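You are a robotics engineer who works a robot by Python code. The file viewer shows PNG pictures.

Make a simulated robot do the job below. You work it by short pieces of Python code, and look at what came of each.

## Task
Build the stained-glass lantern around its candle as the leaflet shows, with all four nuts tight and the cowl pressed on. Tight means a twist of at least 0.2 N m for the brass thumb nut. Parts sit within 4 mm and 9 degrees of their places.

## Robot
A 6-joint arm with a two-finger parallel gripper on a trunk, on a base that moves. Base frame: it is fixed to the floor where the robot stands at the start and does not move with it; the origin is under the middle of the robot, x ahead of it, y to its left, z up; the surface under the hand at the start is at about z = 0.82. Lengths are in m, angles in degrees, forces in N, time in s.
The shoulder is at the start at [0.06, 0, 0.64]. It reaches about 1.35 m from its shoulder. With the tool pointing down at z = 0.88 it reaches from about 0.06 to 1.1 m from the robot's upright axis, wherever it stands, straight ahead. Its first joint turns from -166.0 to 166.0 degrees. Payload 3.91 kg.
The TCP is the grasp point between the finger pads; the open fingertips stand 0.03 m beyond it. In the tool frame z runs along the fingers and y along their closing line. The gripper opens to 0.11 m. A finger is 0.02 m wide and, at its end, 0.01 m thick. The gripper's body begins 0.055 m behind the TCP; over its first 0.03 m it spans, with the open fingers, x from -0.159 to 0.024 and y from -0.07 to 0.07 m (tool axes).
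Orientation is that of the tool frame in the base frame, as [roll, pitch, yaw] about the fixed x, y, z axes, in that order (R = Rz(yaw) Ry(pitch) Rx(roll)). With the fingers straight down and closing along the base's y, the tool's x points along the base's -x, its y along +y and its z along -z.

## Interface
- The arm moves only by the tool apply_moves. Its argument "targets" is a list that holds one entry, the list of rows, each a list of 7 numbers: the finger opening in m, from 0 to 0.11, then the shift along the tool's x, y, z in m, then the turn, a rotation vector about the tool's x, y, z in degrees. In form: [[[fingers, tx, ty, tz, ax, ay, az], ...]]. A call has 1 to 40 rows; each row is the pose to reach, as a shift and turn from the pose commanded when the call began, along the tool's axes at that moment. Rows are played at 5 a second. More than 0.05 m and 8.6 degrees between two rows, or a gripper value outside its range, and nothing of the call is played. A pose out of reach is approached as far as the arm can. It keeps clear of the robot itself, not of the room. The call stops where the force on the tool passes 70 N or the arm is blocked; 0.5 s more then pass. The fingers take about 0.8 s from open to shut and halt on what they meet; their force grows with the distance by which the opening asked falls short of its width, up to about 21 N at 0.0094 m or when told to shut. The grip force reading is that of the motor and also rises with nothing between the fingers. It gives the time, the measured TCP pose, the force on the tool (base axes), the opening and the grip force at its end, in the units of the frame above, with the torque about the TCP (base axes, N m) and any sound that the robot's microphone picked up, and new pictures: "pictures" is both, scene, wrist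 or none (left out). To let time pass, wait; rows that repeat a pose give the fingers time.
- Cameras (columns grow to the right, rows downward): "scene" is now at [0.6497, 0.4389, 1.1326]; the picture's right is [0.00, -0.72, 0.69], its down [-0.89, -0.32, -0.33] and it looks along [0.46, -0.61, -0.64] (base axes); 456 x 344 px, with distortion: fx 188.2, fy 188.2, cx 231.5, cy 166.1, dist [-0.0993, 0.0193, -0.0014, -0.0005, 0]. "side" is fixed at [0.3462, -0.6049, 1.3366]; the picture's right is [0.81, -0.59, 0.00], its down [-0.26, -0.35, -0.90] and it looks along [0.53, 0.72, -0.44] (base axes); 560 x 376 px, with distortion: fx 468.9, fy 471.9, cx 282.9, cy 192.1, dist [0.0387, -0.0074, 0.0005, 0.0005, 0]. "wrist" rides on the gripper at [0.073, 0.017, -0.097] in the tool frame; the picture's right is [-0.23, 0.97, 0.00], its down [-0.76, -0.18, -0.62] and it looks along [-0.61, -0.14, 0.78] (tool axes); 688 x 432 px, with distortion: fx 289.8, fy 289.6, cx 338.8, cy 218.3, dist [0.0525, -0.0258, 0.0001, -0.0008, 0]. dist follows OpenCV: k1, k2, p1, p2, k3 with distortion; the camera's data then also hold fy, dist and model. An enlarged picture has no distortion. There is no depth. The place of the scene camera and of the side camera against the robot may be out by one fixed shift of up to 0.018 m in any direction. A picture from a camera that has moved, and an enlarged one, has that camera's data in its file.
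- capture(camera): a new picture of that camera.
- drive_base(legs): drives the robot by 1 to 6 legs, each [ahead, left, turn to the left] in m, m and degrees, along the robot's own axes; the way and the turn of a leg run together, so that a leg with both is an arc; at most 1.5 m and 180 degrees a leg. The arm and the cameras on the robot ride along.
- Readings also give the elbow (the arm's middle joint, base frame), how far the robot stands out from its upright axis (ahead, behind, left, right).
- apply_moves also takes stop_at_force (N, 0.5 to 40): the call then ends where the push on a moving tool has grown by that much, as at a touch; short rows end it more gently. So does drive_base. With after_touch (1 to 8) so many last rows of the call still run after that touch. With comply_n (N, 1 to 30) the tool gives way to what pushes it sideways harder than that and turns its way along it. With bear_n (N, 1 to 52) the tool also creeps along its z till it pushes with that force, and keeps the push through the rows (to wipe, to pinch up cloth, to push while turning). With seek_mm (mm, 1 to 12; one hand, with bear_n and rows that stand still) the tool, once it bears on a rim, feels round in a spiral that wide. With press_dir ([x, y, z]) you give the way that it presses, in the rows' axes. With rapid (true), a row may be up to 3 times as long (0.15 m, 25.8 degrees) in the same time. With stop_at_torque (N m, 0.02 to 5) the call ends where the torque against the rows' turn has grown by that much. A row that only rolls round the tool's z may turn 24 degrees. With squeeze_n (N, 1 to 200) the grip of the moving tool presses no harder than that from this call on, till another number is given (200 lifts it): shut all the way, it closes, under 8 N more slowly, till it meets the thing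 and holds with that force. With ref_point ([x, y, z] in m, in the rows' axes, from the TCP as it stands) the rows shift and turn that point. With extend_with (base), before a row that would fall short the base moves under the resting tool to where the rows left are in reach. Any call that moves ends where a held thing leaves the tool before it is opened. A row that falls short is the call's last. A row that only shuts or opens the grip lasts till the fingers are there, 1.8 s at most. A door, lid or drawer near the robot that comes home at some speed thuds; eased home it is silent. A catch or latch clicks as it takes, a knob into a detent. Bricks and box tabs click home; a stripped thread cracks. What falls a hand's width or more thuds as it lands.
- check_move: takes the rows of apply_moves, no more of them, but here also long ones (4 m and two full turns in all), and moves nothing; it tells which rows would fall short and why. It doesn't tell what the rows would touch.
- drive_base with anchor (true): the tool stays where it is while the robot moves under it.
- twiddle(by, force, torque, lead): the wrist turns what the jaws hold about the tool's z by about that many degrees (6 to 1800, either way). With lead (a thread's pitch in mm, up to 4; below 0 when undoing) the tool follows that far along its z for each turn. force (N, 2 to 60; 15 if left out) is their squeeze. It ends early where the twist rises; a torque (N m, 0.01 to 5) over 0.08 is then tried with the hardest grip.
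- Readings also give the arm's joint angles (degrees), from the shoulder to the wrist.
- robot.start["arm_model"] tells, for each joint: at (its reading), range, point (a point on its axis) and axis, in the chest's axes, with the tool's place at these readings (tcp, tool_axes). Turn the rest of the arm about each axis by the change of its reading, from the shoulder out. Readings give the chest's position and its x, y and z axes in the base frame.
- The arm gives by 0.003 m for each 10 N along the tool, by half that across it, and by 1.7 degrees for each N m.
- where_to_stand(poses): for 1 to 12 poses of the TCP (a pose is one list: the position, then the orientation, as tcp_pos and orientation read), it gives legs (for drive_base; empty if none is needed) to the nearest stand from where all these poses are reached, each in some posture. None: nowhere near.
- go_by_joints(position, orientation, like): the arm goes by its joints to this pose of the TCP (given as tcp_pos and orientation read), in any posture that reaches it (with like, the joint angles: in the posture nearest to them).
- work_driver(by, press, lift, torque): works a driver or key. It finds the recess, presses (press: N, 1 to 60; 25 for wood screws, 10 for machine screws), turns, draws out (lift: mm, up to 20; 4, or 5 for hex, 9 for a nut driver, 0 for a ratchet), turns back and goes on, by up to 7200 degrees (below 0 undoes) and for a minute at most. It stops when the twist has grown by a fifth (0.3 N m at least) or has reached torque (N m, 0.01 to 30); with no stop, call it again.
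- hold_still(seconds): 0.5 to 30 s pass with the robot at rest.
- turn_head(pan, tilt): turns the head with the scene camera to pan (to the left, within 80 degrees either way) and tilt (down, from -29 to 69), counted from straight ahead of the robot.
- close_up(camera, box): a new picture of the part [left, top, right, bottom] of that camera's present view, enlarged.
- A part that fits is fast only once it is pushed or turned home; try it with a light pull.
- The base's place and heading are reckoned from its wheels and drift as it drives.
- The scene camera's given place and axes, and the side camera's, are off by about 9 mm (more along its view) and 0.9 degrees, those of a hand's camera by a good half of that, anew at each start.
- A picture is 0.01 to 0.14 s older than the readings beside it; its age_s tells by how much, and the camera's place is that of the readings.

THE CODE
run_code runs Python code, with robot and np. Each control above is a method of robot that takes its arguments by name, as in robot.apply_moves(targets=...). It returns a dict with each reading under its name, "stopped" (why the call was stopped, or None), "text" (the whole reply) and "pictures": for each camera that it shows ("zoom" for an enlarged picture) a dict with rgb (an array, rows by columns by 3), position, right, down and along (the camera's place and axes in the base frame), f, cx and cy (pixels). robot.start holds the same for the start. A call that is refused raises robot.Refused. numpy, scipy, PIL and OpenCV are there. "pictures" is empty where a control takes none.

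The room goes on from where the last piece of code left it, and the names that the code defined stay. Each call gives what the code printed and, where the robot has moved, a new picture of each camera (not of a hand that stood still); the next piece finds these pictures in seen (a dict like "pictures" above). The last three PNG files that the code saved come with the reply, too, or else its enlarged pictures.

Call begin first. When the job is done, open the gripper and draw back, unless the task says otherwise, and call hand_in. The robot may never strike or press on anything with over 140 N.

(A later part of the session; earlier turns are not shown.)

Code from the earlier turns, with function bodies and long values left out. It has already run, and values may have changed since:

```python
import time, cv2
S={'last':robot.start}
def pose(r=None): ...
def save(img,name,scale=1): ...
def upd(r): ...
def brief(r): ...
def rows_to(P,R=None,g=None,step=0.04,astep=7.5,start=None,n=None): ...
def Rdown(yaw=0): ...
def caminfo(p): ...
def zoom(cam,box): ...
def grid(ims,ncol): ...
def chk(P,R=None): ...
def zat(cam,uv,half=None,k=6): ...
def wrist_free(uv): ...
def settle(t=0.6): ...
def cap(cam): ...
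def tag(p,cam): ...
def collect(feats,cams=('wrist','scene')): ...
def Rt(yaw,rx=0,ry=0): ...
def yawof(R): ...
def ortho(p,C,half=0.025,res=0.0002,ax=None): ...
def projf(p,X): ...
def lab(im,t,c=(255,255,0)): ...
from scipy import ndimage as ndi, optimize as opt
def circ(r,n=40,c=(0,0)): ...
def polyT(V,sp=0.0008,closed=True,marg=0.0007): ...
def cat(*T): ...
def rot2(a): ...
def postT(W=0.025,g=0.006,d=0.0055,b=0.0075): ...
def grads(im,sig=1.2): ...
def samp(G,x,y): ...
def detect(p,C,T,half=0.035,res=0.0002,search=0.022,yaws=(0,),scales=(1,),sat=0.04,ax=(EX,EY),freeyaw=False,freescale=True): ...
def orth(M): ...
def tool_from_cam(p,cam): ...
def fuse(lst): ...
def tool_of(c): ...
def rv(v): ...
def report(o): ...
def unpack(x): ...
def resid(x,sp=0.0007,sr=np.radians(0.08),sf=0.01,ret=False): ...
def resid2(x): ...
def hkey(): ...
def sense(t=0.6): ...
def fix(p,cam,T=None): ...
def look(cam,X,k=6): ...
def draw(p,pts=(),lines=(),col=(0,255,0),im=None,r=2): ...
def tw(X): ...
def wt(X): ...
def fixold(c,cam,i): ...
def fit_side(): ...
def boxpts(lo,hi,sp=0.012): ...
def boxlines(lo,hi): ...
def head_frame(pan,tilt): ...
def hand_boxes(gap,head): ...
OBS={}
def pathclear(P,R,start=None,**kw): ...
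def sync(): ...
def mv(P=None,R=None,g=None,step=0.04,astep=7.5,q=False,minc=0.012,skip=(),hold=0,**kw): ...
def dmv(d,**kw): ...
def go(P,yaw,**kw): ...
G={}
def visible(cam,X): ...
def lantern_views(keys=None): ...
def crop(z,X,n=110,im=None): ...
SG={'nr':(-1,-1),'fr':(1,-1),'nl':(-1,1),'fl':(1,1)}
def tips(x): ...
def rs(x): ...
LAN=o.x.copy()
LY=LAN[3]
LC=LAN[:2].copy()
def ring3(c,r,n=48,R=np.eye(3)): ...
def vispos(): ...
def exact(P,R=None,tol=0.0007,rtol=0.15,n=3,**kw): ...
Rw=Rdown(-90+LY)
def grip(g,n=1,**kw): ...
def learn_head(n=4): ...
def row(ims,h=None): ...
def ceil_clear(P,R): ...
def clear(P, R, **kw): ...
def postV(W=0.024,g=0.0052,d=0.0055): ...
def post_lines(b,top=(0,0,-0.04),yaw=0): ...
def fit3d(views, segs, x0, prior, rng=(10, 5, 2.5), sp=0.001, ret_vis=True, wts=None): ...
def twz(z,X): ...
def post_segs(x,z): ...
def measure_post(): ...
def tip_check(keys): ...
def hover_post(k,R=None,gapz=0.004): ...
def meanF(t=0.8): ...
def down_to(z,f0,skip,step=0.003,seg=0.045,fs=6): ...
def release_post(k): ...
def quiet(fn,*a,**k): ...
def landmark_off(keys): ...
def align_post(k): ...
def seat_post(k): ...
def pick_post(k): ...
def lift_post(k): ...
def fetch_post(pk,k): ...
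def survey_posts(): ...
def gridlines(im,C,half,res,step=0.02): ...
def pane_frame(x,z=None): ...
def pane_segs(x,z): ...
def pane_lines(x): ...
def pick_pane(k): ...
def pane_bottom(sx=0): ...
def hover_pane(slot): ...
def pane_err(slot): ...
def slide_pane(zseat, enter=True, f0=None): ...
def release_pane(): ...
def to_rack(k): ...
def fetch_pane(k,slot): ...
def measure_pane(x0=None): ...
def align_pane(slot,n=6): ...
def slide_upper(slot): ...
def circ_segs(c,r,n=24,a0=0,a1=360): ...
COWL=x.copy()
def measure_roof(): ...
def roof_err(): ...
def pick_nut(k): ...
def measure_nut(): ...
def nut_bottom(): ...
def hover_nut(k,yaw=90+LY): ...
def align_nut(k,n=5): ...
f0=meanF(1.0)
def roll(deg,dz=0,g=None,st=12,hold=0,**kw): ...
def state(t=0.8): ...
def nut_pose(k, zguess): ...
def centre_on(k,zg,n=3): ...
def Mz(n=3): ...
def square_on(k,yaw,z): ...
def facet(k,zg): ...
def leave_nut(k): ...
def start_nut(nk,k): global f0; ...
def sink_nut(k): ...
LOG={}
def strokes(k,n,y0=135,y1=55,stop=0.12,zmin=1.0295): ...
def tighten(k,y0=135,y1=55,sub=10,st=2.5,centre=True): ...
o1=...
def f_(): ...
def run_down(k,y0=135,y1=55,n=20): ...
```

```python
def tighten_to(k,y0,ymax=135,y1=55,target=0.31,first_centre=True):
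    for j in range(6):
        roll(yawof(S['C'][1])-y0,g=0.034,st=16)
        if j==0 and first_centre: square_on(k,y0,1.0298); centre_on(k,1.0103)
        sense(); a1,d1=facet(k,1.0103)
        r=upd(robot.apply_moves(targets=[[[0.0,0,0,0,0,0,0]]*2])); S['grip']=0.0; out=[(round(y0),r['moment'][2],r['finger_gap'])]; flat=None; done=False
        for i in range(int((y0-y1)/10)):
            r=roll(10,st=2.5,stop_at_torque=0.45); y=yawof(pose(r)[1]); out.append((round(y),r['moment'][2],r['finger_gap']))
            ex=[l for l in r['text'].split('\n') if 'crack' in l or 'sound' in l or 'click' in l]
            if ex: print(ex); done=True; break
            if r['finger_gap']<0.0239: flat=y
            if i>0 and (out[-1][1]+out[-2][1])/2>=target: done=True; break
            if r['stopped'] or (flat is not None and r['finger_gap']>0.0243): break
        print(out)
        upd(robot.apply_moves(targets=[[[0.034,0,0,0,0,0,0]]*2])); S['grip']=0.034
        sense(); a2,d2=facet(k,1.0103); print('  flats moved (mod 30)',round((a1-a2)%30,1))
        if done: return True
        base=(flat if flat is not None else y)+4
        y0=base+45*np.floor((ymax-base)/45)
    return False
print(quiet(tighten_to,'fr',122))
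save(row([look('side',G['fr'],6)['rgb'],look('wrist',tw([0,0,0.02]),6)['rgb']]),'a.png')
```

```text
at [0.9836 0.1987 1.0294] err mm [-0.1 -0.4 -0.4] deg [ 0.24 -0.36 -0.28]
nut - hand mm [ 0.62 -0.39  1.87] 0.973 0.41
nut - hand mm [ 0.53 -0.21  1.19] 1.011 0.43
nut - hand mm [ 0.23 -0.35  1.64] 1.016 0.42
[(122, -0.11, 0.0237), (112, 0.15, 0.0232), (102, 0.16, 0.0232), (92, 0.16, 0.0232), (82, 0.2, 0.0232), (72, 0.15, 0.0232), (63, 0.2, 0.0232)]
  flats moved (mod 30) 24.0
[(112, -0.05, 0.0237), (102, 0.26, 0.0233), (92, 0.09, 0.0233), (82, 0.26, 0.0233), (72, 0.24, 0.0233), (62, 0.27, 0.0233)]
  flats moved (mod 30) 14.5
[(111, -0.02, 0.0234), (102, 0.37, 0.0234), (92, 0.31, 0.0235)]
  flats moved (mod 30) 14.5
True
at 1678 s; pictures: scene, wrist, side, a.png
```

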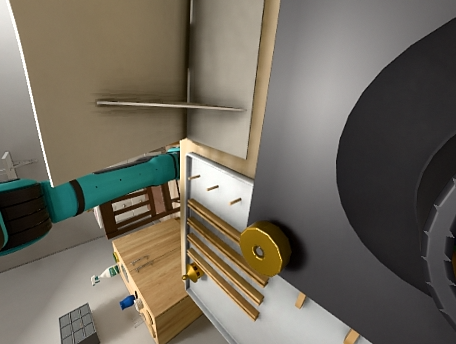

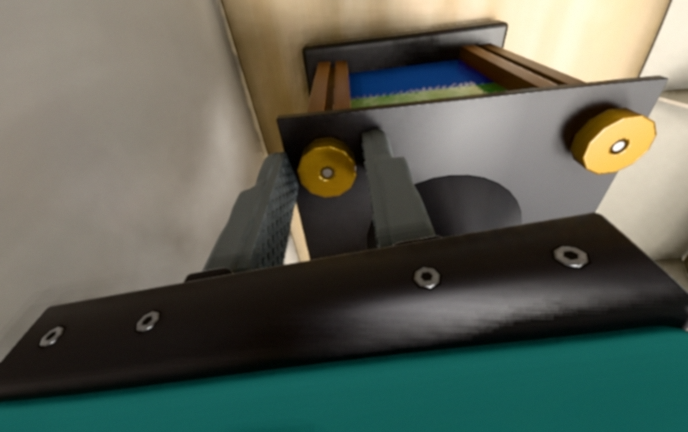

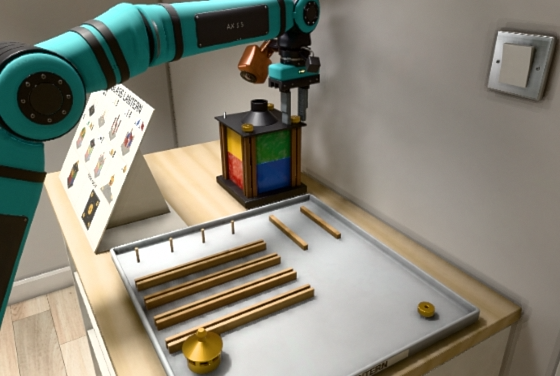

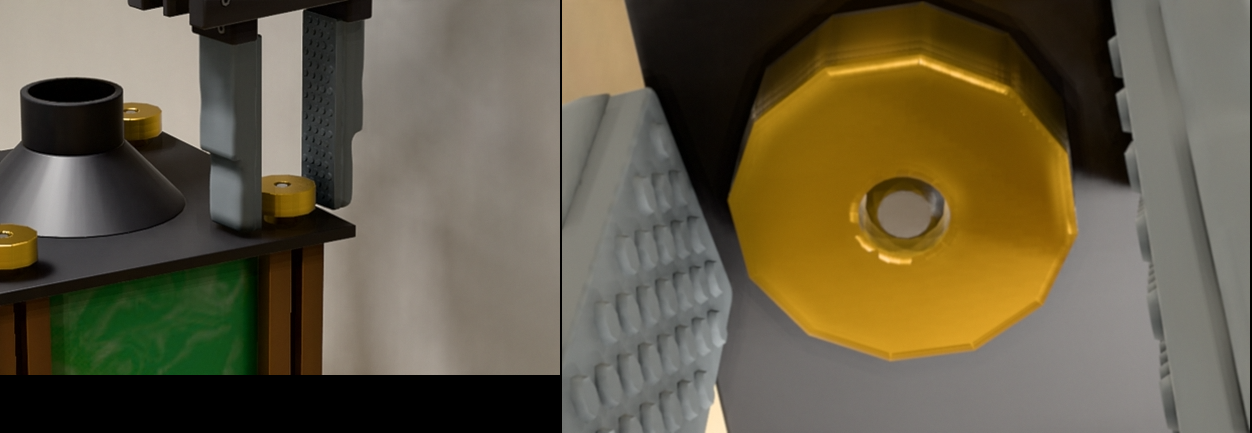

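```python
S['done']=['nr','fl','fr']
def resurvey():
    global LC,LY,LAN
    obs=[]
    for P in ([LC[0]-0.005,LC[1]+0.025,1.12],[LC[0]-0.02,LC[1]+0.06,1.115]):
        mv(P,Rw,q=True,minc=0.008); sense()
        for k in SG:
            for cam in('wrist','scene'):
                if visible(cam,G[k]):
                    z=look(cam,G[k],6); d=detect(z,G[k],circ(0.002,30),half=0.009,res=0.00005,search=0.004,scales=(0.97,1.03),sat=0.008)
                    print(' tip',k,cam,((d['X']-G[k])*1000).round(2)[:2],round(d['scale'],2),round(d['score'],2))
                    if d['score']>0.36: obs.append((k,d['X'],d['vis']))
    def rs(x):
        T=tips([x[0],x[1],LAN[2],x[2],0.12]); return np.concatenate([(T[k]-X)[:2]*1000 for k,X,_ in obs])
    o=opt.least_squares(rs,[LC[0],LC[1],LY],loss='soft_l1',f_scale=0.4); print('centre, yaw',o.x,'moved mm',(o.x[:2]-LC)*1000,o.fun.round(1))
    save(grid([cv2.resize(v,(200,200)) for _,_,v in obs],7),'b.png')
    LC=o.x[:2].copy();LY=o.x[2]; G.update(tips([LC[0],LC[1],LAN[2],LY,0.12]))
    for k in SG: OBS['R'+k]=(G[k][0],G[k][1])+OBS['R'+k][2:]
    OBS['chim']=(LC[0],LC[1],0.02,1.041)
quiet(leave_nut,'fr'); quiet(resurvey)
```

```text
tip nr wrist [ 1.22 -1.92] 1.06 0.4
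 tip nr scene [ 1.15 -1.5 ] 1.08 0.37
 tip fr wrist [ 1.42 -0.91] 1.08 0.39
 tip fr scene [ 1.42 -0.82] 1.01 0.37
 tip nl wrist [ 0.33 -1.72] 1.03 0.49
 tip nl scene [ 0.34 -1.62] 1.0 0.42
 tip fl wrist [ 0.47 -0.79] 1.03 0.34
 tip fl scene [ 0.42 -0.82] 1.0 0.31
 tip nr wrist [ 2.3  -1.15] 1.05 0.43
 tip nr scene [ 2.22 -1.3 ] 1.01 0.29
 tip fr wrist [ 2.3 -0.3] 1.08 0.42
 tip fr scene [ 2.16 -0.35] 1.01 0.33
 tip nl wrist [ 1.37 -1.19] 1.04 0.43
 tip nl scene [ 1.27 -1.53] 1.0 0.48
 tip fl wrist [ 1.29 -0.26] 1.03 0.37
 tip fl scene [ 1.1  -0.53] 1.0 0.28
centre, yaw [ 0.9324  0.2648 -6.4044] moved mm [ 1.2358 -1.0771] [ 0.4  0.4  0.5  0.   0.2  0.2  0.2  0.1  0.5  0.2  0.5  0.1 -0.7 -0.3 -0.7 -0.4 -0.5 -0.3 -0.4  0.1 -0.4 -0.4]
at 1694 s; pictures: scene, wrist, side, b.png
```

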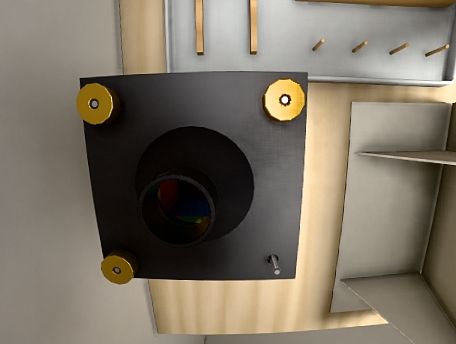

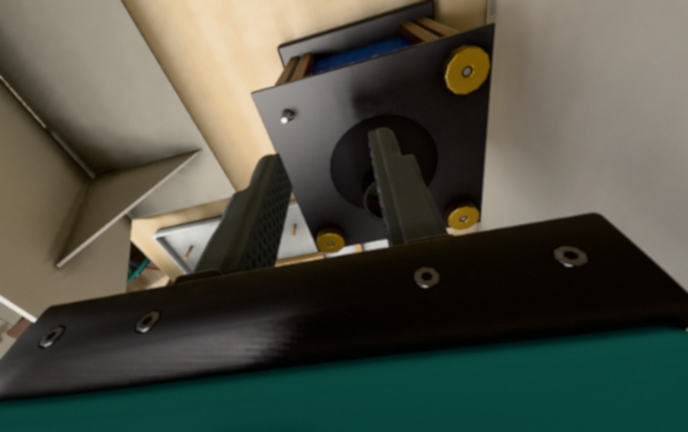

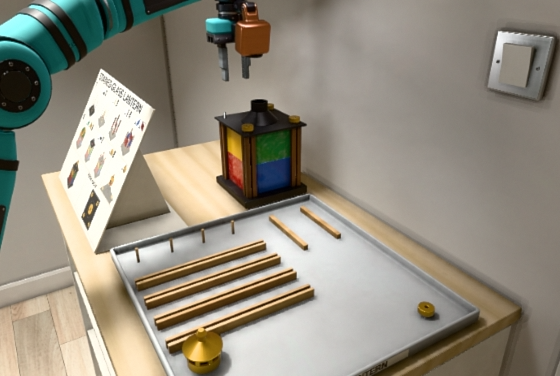

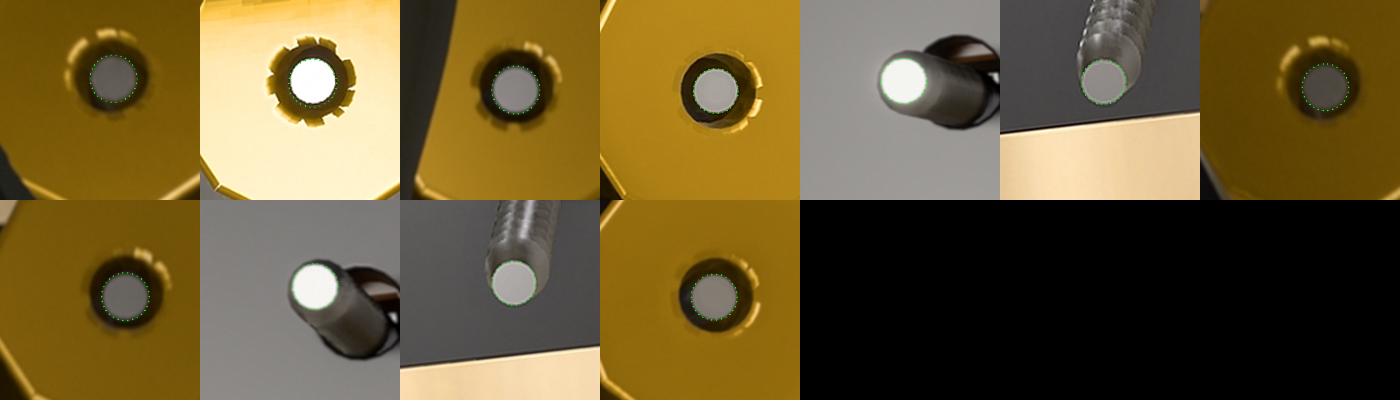

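```python
S['done']=[]; Rw=Rdown(-90+LY)
def f_():
    st=start_nut('N2','nl')
    if st: return st
    return sink_nut('nl')
print(quiet(f_))
save(row([look('side',G['nl'],6)['rgb'],look('wrist',tw(S['nt']),6)['rgb']]),'a.png')
```

```text
nut seen-known [-0.13 -0.47  0.  ] 0.43
at [ 0.8753 -0.2797  0.8852] err mm [0.9 1.5 0.2] deg [-0.14 -0.15 -0.11]
at [ 0.8745 -0.2813  0.861 ] err mm [ 0.2 -0.1  0.2] deg [0.34 0.32 0.31]
nut top in tool [ 0.     -0.      0.0216]
gap 0.025 [-0.06, -0.07, 0.22]
nut top in tool mm [-0.8  -0.27 21.55] 1.045 0.42
at [0.8809 0.3304 1.0748] err mm [ 1.7  0.1 -0.2] deg [ 0.03 -0.08  0.18]
at [0.879  0.3298 1.0495] err mm [-0.1 -0.6  0.5] deg [-0.11  0.06  0.24]
 tip fl wrist [0.26 0.6  0.  ] 1.1 0.51
needs mm [ 0.39  1.22 -4.54]
 tip fl wrist [-1.03  0.04  0.  ] 1.09 0.55
needs mm [-0.74 -1.4  -4.05]
 tip fl wrist [1.06 0.1  0.  ] 1.1 0.58
needs mm [ 0.54 -0.02 -4.48]
 tip fl wrist [1.1  0.12 0.  ] 1.1 0.54
needs mm [ 0.52 -0.03 -4.45]
 tip fl wrist [0.54 0.23 0.  ] 1.1 0.55
needs mm [-0.75 -0.21 -4.52]
clock:1741.1 | tcp_pos:[0.8795, 0.3292, 1.0447] | orientation:[180.0, -0.1, -96.5] | wrist_force:[0.2, 0.5, -0.9] | moment:[0.02, 0.04, 0.02] | finger_gap:0.025 | grasp_force:20.5 | stopped: stopped in row 11: the force on the tool changed by as much as was asked; the commanded pose now lies on the row's line, as far along as the tool got
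   > stopped in row 11: the force on the tool changed by as much as was asked; the commanded pose now lies on the row's line, as far along as the tool got
f [-0.1  -0.22  0.14]
bottom-tip [ 0.74 -1.12 -0.89]
clock:1745.3 | tcp_pos:[0.8798, 0.3304, 1.0424] | orientation:[179.6, -0.3, -96.6] | wrist_force:[-3.3, -0.1, -2.0] | moment:[0.02, 0.11, 0.0] | finger_gap:0.025 | grasp_force:20.9 | stopped: stopped in row 6: the force on the tool changed by as much as was asked; the commanded pose now lies on the row's line, as far along as the tool got
   > stopped in row 6: the force on the tool changed by as much as was asked; the commanded pose now lies on the row's line, as far along as the tool got
stop f [-3.71  2.18 -0.1 ] bottom-tip [ 0.8  -0.47 -2.37]
clock:1751.1 | tcp_pos:[0.8794, 0.3308, 1.0381] | orientation:[179.7, -0.1, -96.6] | wrist_force:[-4.5, 1.3, -1.3] | moment:[0.05, 0.08, 0.02] | finger_gap:0.025 | grasp_force:20.4 | stopped: stopped in row 14: the force on the tool changed by as much as was asked; the commanded pose now lies on the row's line, as far along as the tool got
   > stopped in row 14: the force on the tool changed by as much as was asked; the commanded pose now lies on the row's line, as far along as the tool got
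stop f [-3.51  0.52 -0.22] bottom-tip [ 0.43 -0.01 -6.62]
clock:1755.7 | tcp_pos:[0.8791, 0.3315, 1.0348] | orientation:[180.0, -0.2, -96.7] | wrist_force:[-1.7, -0.8, 0.0] | moment:[-0.04, 0.02, 0.01] | finger_gap:0.025 | grasp_force:20.7 | stopped: stopped in row 8: the force on the tool changed by as much as was asked; the commanded pose now lies on the row's line, as far along as the tool got
   > stopped in row 8: the force on the tool changed by as much as was asked; the commanded pose now lies on the row's line, as far along as the tool got
stop f [-1.57 -0.53  0.46] bottom-tip [-0.    0.4  -9.81]
True
at 1758 s; pictures: scene, wrist, side, b.png, a.png
```

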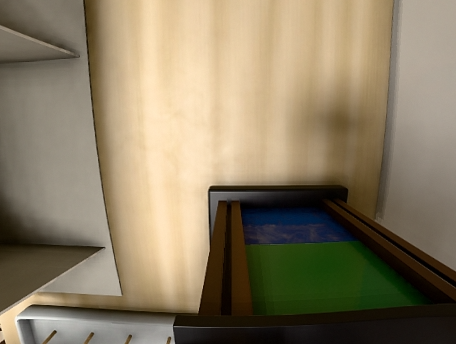

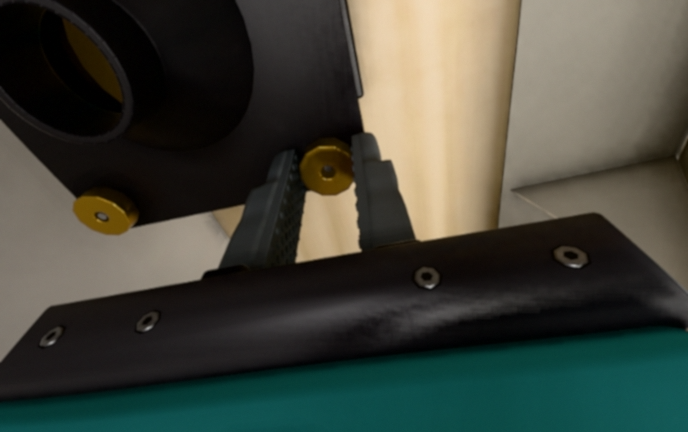

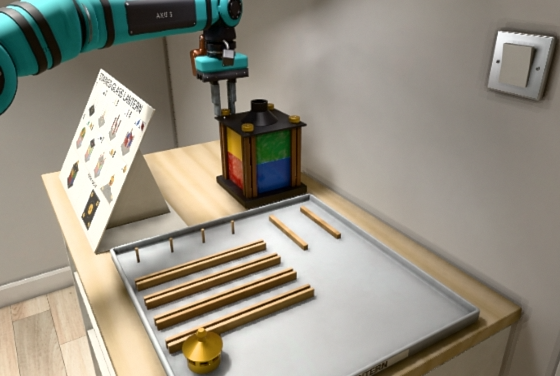

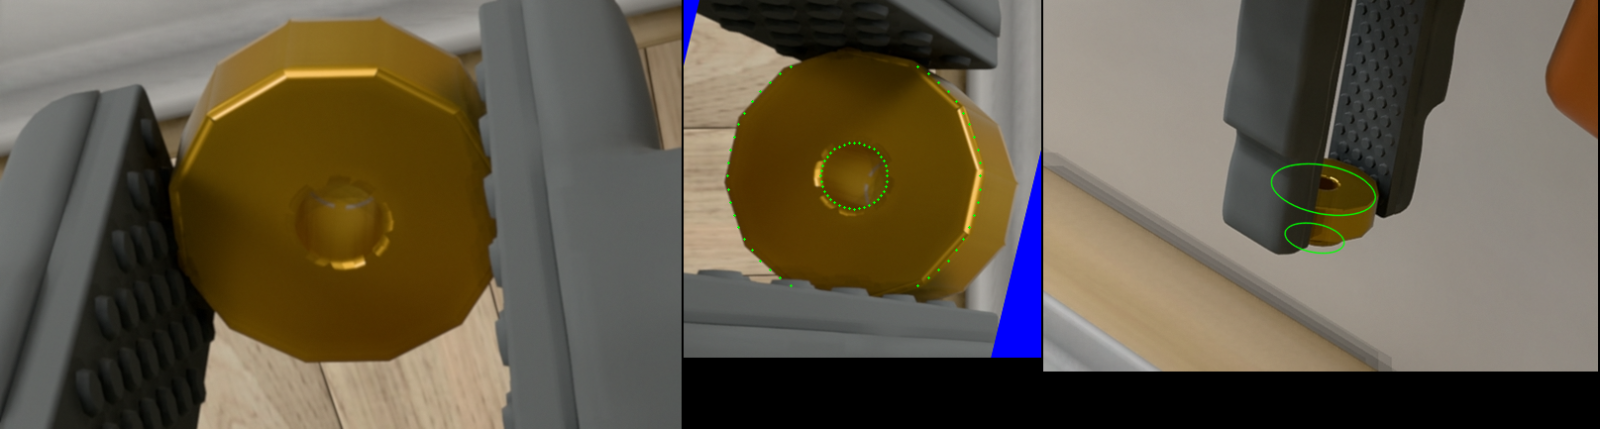

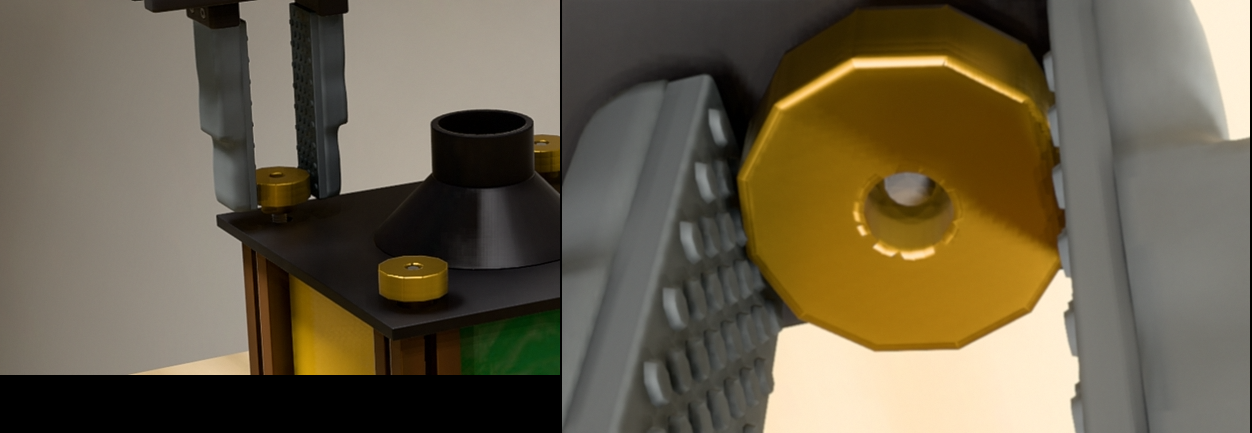

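```python
st=quiet(run_down,'nl',135,-45,10); print(st)
sense(); save(row([look('side',G['nl'],6)['rgb'],look('wrist',tw([0,0,0.02]),6)['rgb']]),'a.png')
```

```text
start [-0.03, -0.01, 0.0] [-3.5, -0.1, -2.7]
at [0.8794 0.3316 1.0335] err mm [-0.1  0.5  0. ] deg [-0.09  0.16  0.09]
nut - hand mm [ 0.36 -1.04  2.08] 1.021 0.46
nut - hand mm [-1.56  0.44  3.2 ] 1.013 0.5
nut - hand mm [ 0.46 -0.19  3.06] 1.01 0.49
(0.017, 'cone', 'f2b')
(205, 0.0, 0.0233, 0.0233, 1.0322) F [-0.1, 2.6, 0.0]  
(386, 0.02, 0.0233, 0.0233, 1.0315) F [0.2, 3.1, -0.2]  
(566, 0.06, 0.0235, 0.0235, 1.0328) F [-2.4, 4.2, 3.2]  
(746, 0.0, 0.0231, 0.0231, 1.0312) F [-2.5, 2.9, -0.2]  
(926, 0.03, 0.0234, 0.0234, 1.0316) F [-2.4, 2.9, 1.4]  
(1106, -0.01, 0.0237, 0.0237, 1.0301) F [-3.7, 3.1, 0.5]  
(1286, -0.01, 0.0234, 0.0234, 1.0301) F [-4.7, 1.3, 1.9]  
(1466, 0.07, 0.0234, 0.0234, 1.029) F [-2.3, -0.9, 0.4]  
(1480, -0.09, 0.0238, 0.0238, 1.0289) F [-1.7, -1.9, 1.3] STOP 
stopped in row 3: the torque grew by the amount asked; the commanded pose is now the measured one
at 1857 s; pictures: scene, wrist, side, a.png
```

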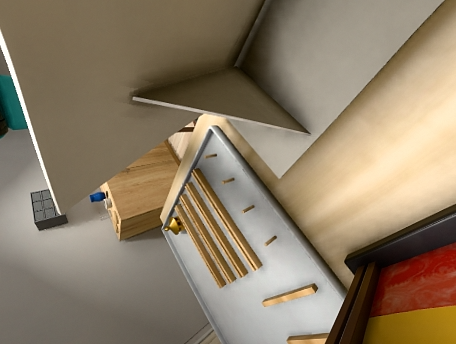

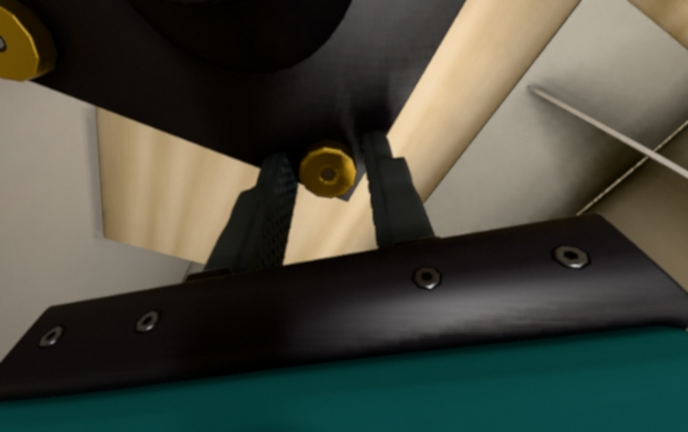

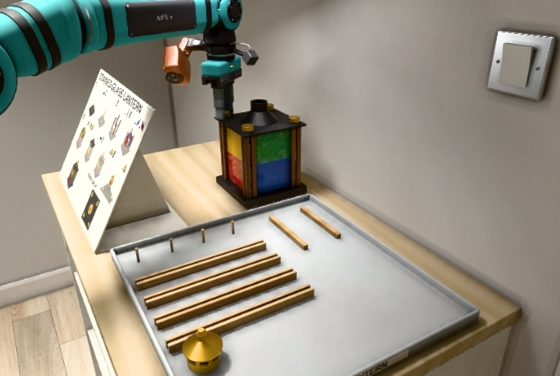

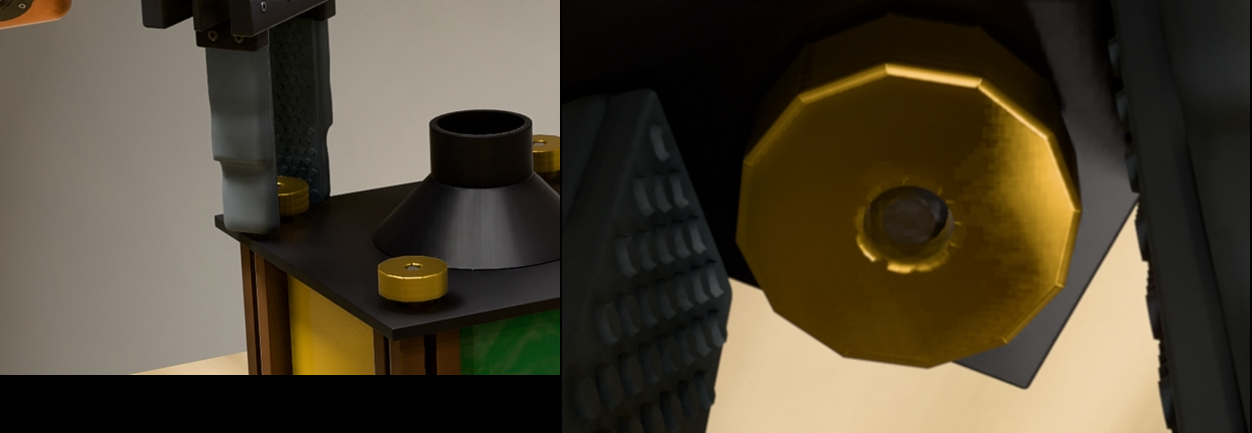

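```python
ok=quiet(tighten_to,'nl',123,135,-45); print(ok)
def goto_nut(k,yaw):
    grip(0.036); dmv([0,0,0.055],minc=None,q=True,step=0.015)
    go(S['C'][0],90+LY,q=True,minc=0.007)
    mv(np.r_[G[k][:2],1.088],q=True,minc=0.007); go(np.r_[G[k][:2],1.088],yaw,q=True,minc=0.007)
    exact(np.r_[G[k][:2],1.06],Rdown(yaw),n=2,minc=0.006); centre_on(k,1.0103)
    r=dmv([0,0,1.0298-S['C'][0][2]],minc=0.005,skip=('R'+k,'roof'),stop_at_force=4,q=True); return r['stopped']
if ok:
    OBS['Rnl']=(G['nl'][0],G['nl'][1],0.013,1.011)
    st=quiet(goto_nut,'nr',111); print(st)
    if not st:
        quiet(centre_on,'nr',1.0103)
        print(quiet(tighten_to,'nr',111,135,-45,first_centre=False))
sense(); save(look('side',np.r_[LC,1.0],5)['rgb'],'a.png',1.5)
```

```text
at [0.8792 0.3312 1.0295] err mm [-0.3  0.1 -0.3] deg [-0.3  -0.12  0.44]
nut - hand mm [-0.56  0.12  1.85] 1.021 0.42
nut - hand mm [-0.55  0.13  1.85] 1.021 0.41
nut - hand mm [-0.54  0.11  1.85] 1.021 0.41
[(123, 0.0, 0.0232), (114, 0.11, 0.0232), (104, 0.12, 0.0232), (94, 0.2, 0.0232), (84, 0.15, 0.0232), (74, 0.2, 0.0232), (64, 0.21, 0.0232), (54, 0.28, 0.0232), (44, 0.21, 0.0232), (34, 0.29, 0.0232), (24, 0.33, 0.0232)]
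  flats moved (mod 30) 6.2
True
at [0.8664 0.2118 1.0607] err mm [ 0.3 -0.1  0.7] deg [-0.07 -0.12 -0.07]
nut - hand mm [ -1.27  -0.55 -29.41] 0.981 0.35
nut - hand mm [  0.97  -0.09 -29.25] 1.013 0.34
nut - hand mm [ -0.13  -0.43 -30.67] 1.017 0.35
None
nut - hand mm [-0.55  0.05 -2.02] 1.017 0.35
nut - hand mm [ 0.27  0.18 -1.67] 1.018 0.37
[(111, -0.04, 0.0234), (102, 0.27, 0.0234), (92, 0.3, 0.0234), (82, 0.31, 0.0234), (72, 0.32, 0.0235)]
  flats moved (mod 30) 4.6
True
at 1904 s; pictures: scene, wrist, side, a.png
```

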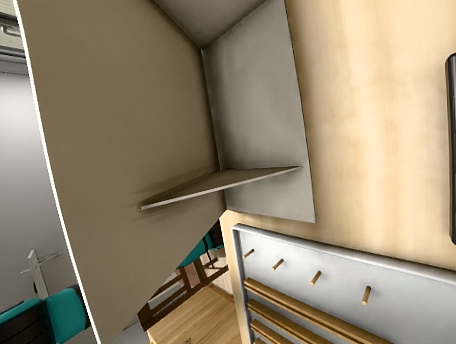

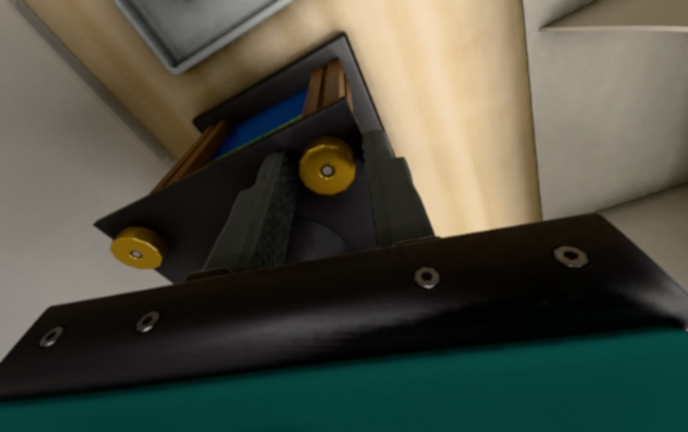

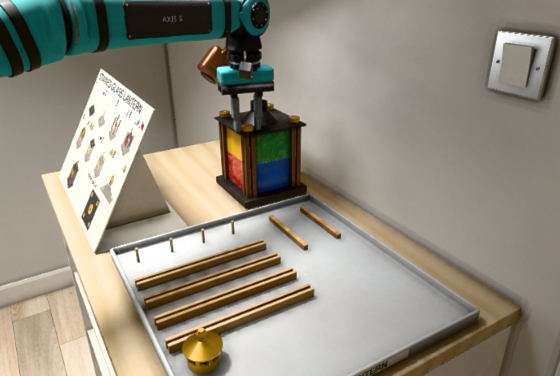

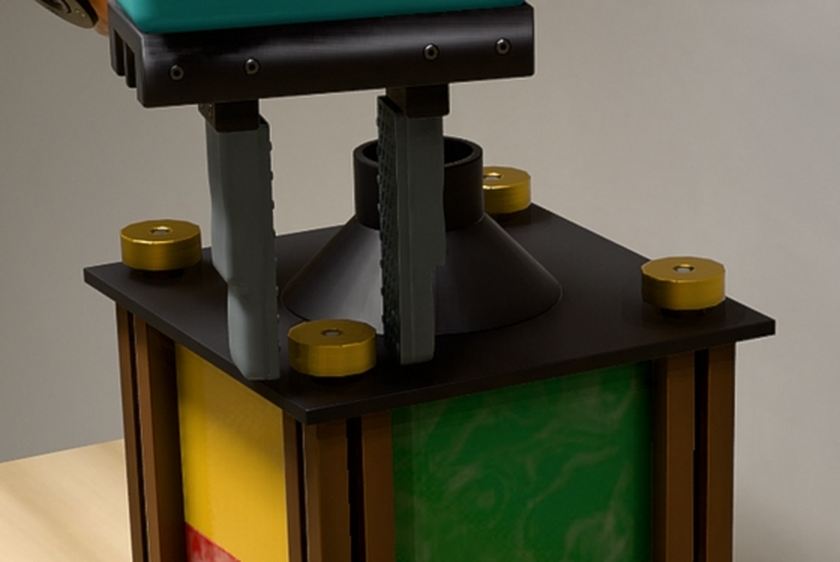

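```python
def chimney_fit():
    views=[]
    for P in ([LC[0]-0.005,LC[1]+0.015,1.12],[LC[0]+0.01,LC[1]+0.04,1.115]):
        mv(P,Rw,q=True,minc=0.008,g=0.08); sense(); X=np.r_[LC,1.041]
        zz=[look('wrist',X,3.5),look('scene',X,2.5)]
        x,e,vis=fit3d(zz,lambda x,z:circ_segs(x[:3],x[3])+circ_segs(x[:3],x[4]),list(X)+[0.02,0.0172],[0.003,0.003,0.003,0.001,0.001],rng=(9,5,3)); print(x,e); views+=vis; CHM.append(x)
    save(grid(views,2),'b.png')
CHM=[]
quiet(leave_nut,'nr'); quiet(chimney_fit)
```

```text
[0.9325 0.2636 1.0407 0.0197 0.0174] 0.1997962962457168
[0.9323 0.264  1.0406 0.0197 0.0174] 0.20205773879994107
at 1921 s; pictures: scene, wrist, side, b.png
```

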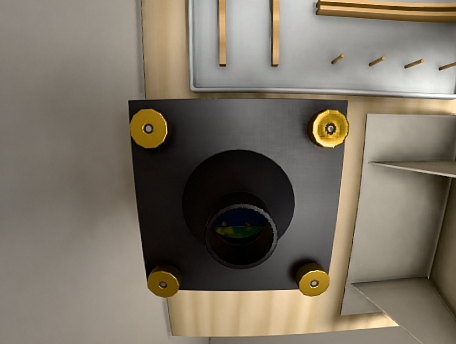

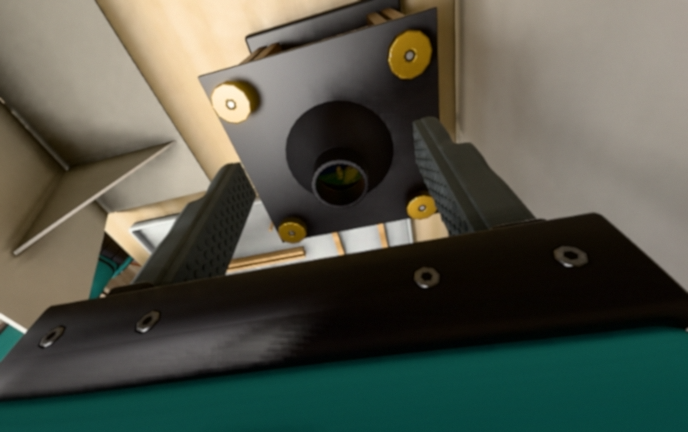

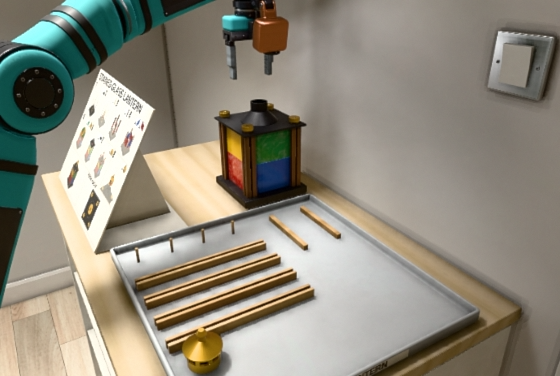

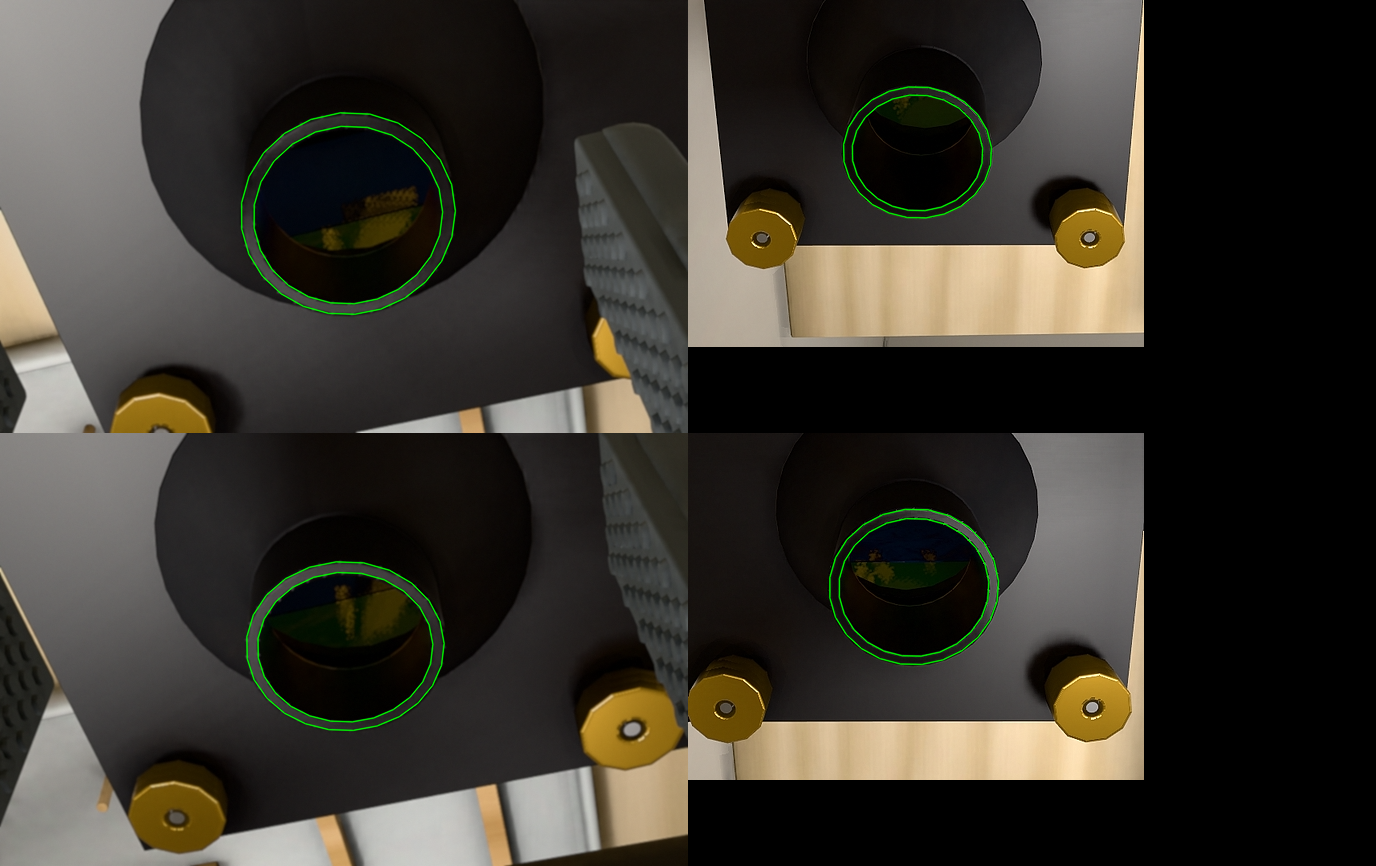

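```python
CHT=np.mean(CHM,0)[:3]
def tips_seen():
    out={}
    for k in SG:
        for cam in('wrist','scene'):
            if visible(cam,G[k]):
                z=look(cam,G[k],6); d=detect(z,G[k],cat(circ(0.002,24),circ(0.0124,48)),half=0.018,res=0.0001,search=0.003,scales=(1.0,),sat=0.015,freescale=False)
                z2=detect(z,d['X'],circ(0.002,30),half=0.006,res=0.00005,search=0.0012,scales=(1.0,),sat=0.008,freescale=False)
                if z2['score']>0.25 and d['score']>0.2: out.setdefault(k,[]).append(z2['X'])
    return {k:np.mean(v,0) for k,v in out.items()}
ts=tips_seen(); REL={k:CHM[-1][:3]-v for k,v in ts.items()}; print({k:((v-G[k])*1000).round(2) for k,v in ts.items()})
def f_():
    mv([0.80,0.05,1.10],Rw,q=True,g=0.068); mv([0.56,-0.13,1.0],Rw,q=True); mv([COWL[0],COWL[1]+0.01,0.945],Rw,q=True); sense()
    zz=[look('wrist',COWL[:3],3),look('scene',COWL[:3],2.2)]
    x,e,vis=fit3d(zz,lambda x,z:circ_segs(x[:3],x[3]),COWL,[0.002,0.002,0.001,0.001],rng=(8,5,3)); print('rim',x,e); save(row(vis),'b.png'); return x
CW2=quiet(f_)
```

```text
{'nr': array([-0.05,  0.08,  0.  ]), 'fr': array([-0.13,  0.7 ,  0.  ]), 'nl': array([-0.84, -0.03,  0.  ]), 'fl': array([-0.84,  0.62,  0.  ])}
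rim [ 0.5459 -0.1549  0.8524  0.028 ] 0.21287797553088145
at 1927 s; pictures: scene, wrist, side, b.png
```

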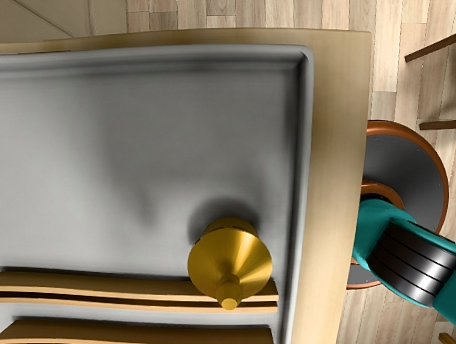

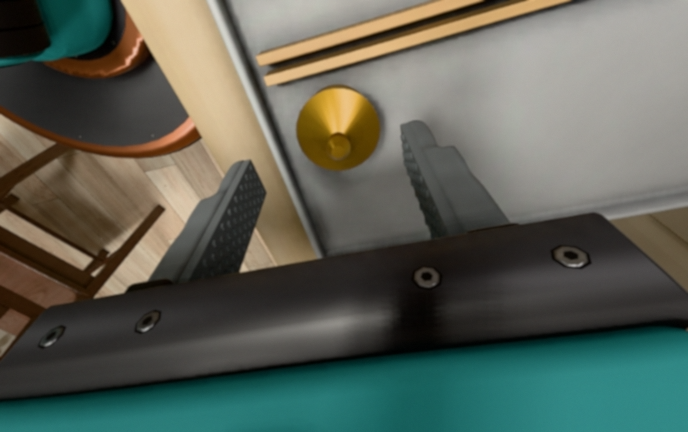

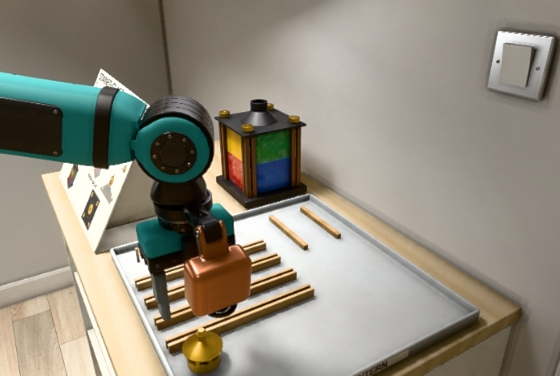

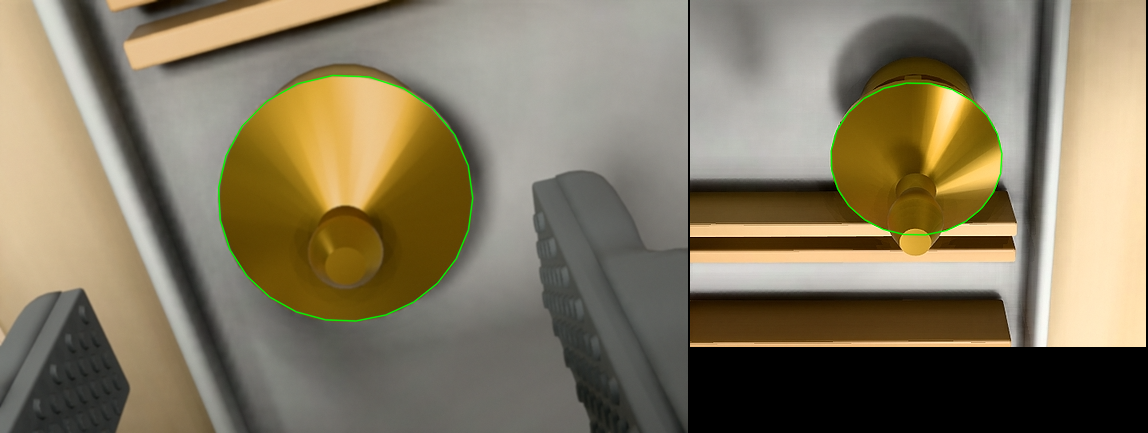

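```python
CC=(COWL[:3]+CW2[:3])/2
def f_():
    mv([CC[0],CC[1],0.925],Rw,q=True,g=0.065); exact([CC[0],CC[1],0.92],Rw,n=2,minc=0.004,skip=('cowl',))
    r=mv([CC[0],CC[1],0.875],Rw,minc=0.004,skip=('cowl',),stop_at_force=3,q=True)
    if r['stopped']: return r['stopped']
    exact([CC[0],CC[1],0.875],Rw,n=2,tol=0.0006,minc=0.004,skip=('cowl',))
    S['cowl0']=wt(CC); print('rim in tool',S['cowl0'])
    grip(0.06); r=grip(0.0,2); print('gap',r['finger_gap'],r['mean force'])
    del OBS['cowl'],OBS['cowlk']
    dmv([0,0,0.03],minc=None,step=0.006,q=True); print('weight',meanF(1.0))
    S['held']=((-0.028,-0.028,0.0),(0.028,0.028,0.05))
    mv([0.62,-0.10,1.0],q=True,step=0.02); mv([0.80,0.05,1.115],q=True,step=0.025)
print(quiet(f_))
def cowl_segs(x,z):
    Rl=rv([x[3],x[4],0]); f=lambda A:twz(z,x[:3]+Rl@A); out=[]
    if z['cam']=='wrist':
        for a0,a1 in((-60,60),(125,235)): out+=[(f(A),f(B)) for A,B in circ_segs([0,0,0],0.028,12,a0,a1)]
        out+=[(f(A),f(B)) for A,B in circ_segs([0,0,-0.029],0.0037,12)]
    else:
        out+=[(f(A),f(B)) for A,B in circ_segs([0,0,0.0268],0.0228,12,130,230)]
    return out
def measure_cowl():
    sense(); zw=look('wrist',tw([0,0,0.018]),2.6); zs=look('scene',tw([-0.025,0,0.05]),2.2)
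    x,e,vis=fit3d([zw],cowl_segs,np.r_[S['cowl0']*[1,0,1],0,0],[0.002,0.001,0.0005,0.02,0.05],rng=(8,5,3))
    print('rim in tool mm',(x[:3]*1000).round(2),'tilt',np.degrees(x[3:]).round(2),round(e,2)); S['cx']=x
    Rl=rv([x[3],x[4],0]); L=[tw(x[:3]+ring3([0,0,h],r_)@Rl.T) for h,r_ in((0,0.028),(0.0268,0.0228))]
    save(row(vis+[draw(zs,lines=L),draw(look('side',tw([0,0,0.025]),6),lines=L)]),'b.png')
measure_cowl()
```

```text
at [ 0.5461 -0.1559  0.9203] err mm [ 0.5 -0.5  0.3] deg [-0.29  0.    0.42]
at [ 0.5468 -0.1566  0.8753] err mm [ 1.2 -1.3  0.3] deg [ 0.09  0.06 -0.13]
rim in tool [ 0.0011 -0.0013  0.0228]
gap 0.0544 [-0.34, 0.17, 0.23]
weight [-0.01 -0.04 -0.31]
None
rim in tool mm [-0.07 -0.24 23.09] tilt [ 0.23 -0.53] 0.13
at 1947 s; pictures: scene, wrist, side, b.png
```

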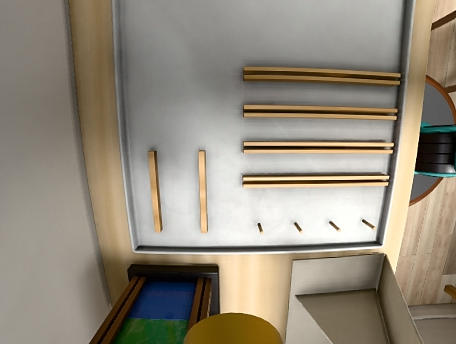

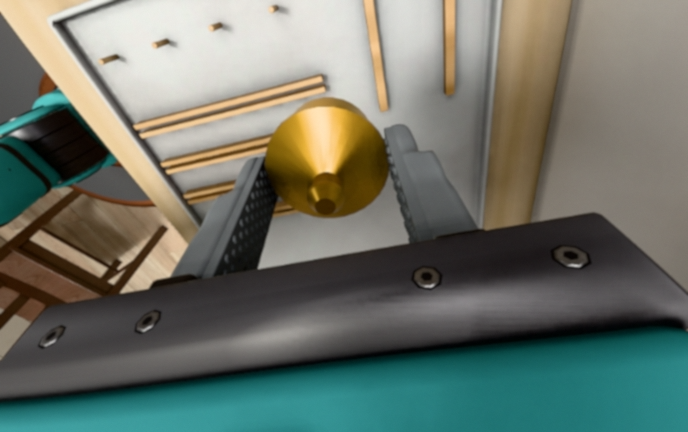

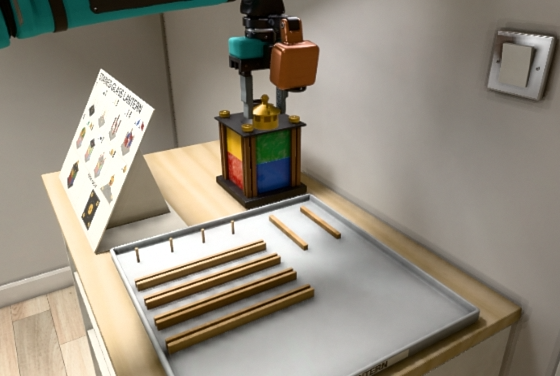

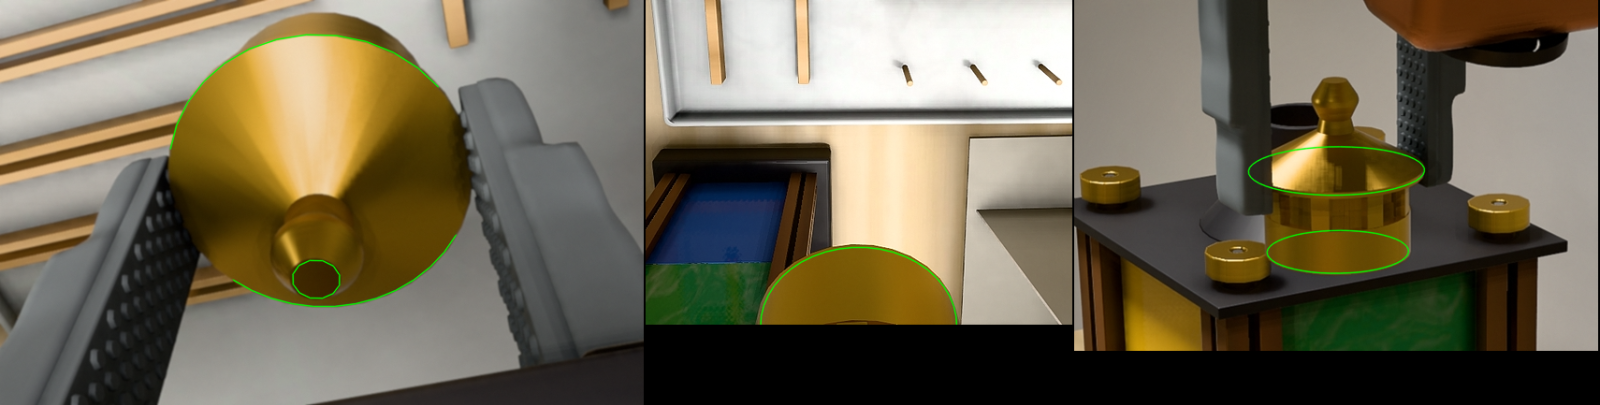

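```python
x=S['cx']; CB=x[:3]+rv([x[3],x[4],0])@np.array([0,0,0.0268]); print(CB)
def align_cowl(n=6):
    for i in range(n):
        sense(); ts=tips_seen(); c=np.mean([v+REL[k] for k,v in ts.items()],0) if ts else CHT
        d=c-tw(CB); print(list(ts),'needs mm',(d*1000).round(2)); d[2]=0
        if np.hypot(*d[:2])<0.00045 or i==n-1: break
        dmv(d*(1 if i==0 else 0.7),minc=None,q=True)
def f_():
    P=CHT+[0,0,0.003]-Rw@CB
    mv(np.r_[P[:2],1.117],Rw,q=True,minc=0.008,step=0.025); exact(np.r_[P[:2],1.11],Rw,n=1,minc=0.005)
    mv(P,Rw,q=True,minc=None,stop_at_force=3); align_cowl()
    global f0
    S['held']=None; f0=meanF(1.0)
    r=dmv([0,0,-0.012],step=0.0005,minc=None,stop_at_force=4,q=True); print('f',(meanF()-f0).round(2)); sync(); print('bottom - chimney top',((tw(CB)-CHT)*1000).round(2))
quiet(f_)
save(row([look('side',CHT,6)['rgb'],look('wrist',tw([0,0,0.018]),2.6)['rgb']]),'a.png')
```

```text
[-0.0003 -0.0003  0.0499]
at [0.9333 0.2643 1.1106] err mm [0.5 0.3 0.6] deg [ 0.06 -0.15 -0.09]
['nr', 'fr', 'nl'] needs mm [-2.29  1.43 -3.84]
['nr', 'fr', 'nl'] needs mm [ 0.68 -0.16 -3.92]
['nr', 'fr', 'nl'] needs mm [-0.24  0.57 -3.32]
['nr', 'fr', 'nl'] needs mm [-0.41 -0.62 -3.47]
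['nr', 'fr', 'nl'] needs mm [-0.37 -0.62 -3.47]
['nr', 'fr', 'nl'] needs mm [ 0.68  0.14 -3.96]
f [ 0.36 -0.32  0.24]
bottom - chimney top [-0.88 -0.55 -8.45]
at 1967 s; pictures: scene, wrist, side, a.png
```

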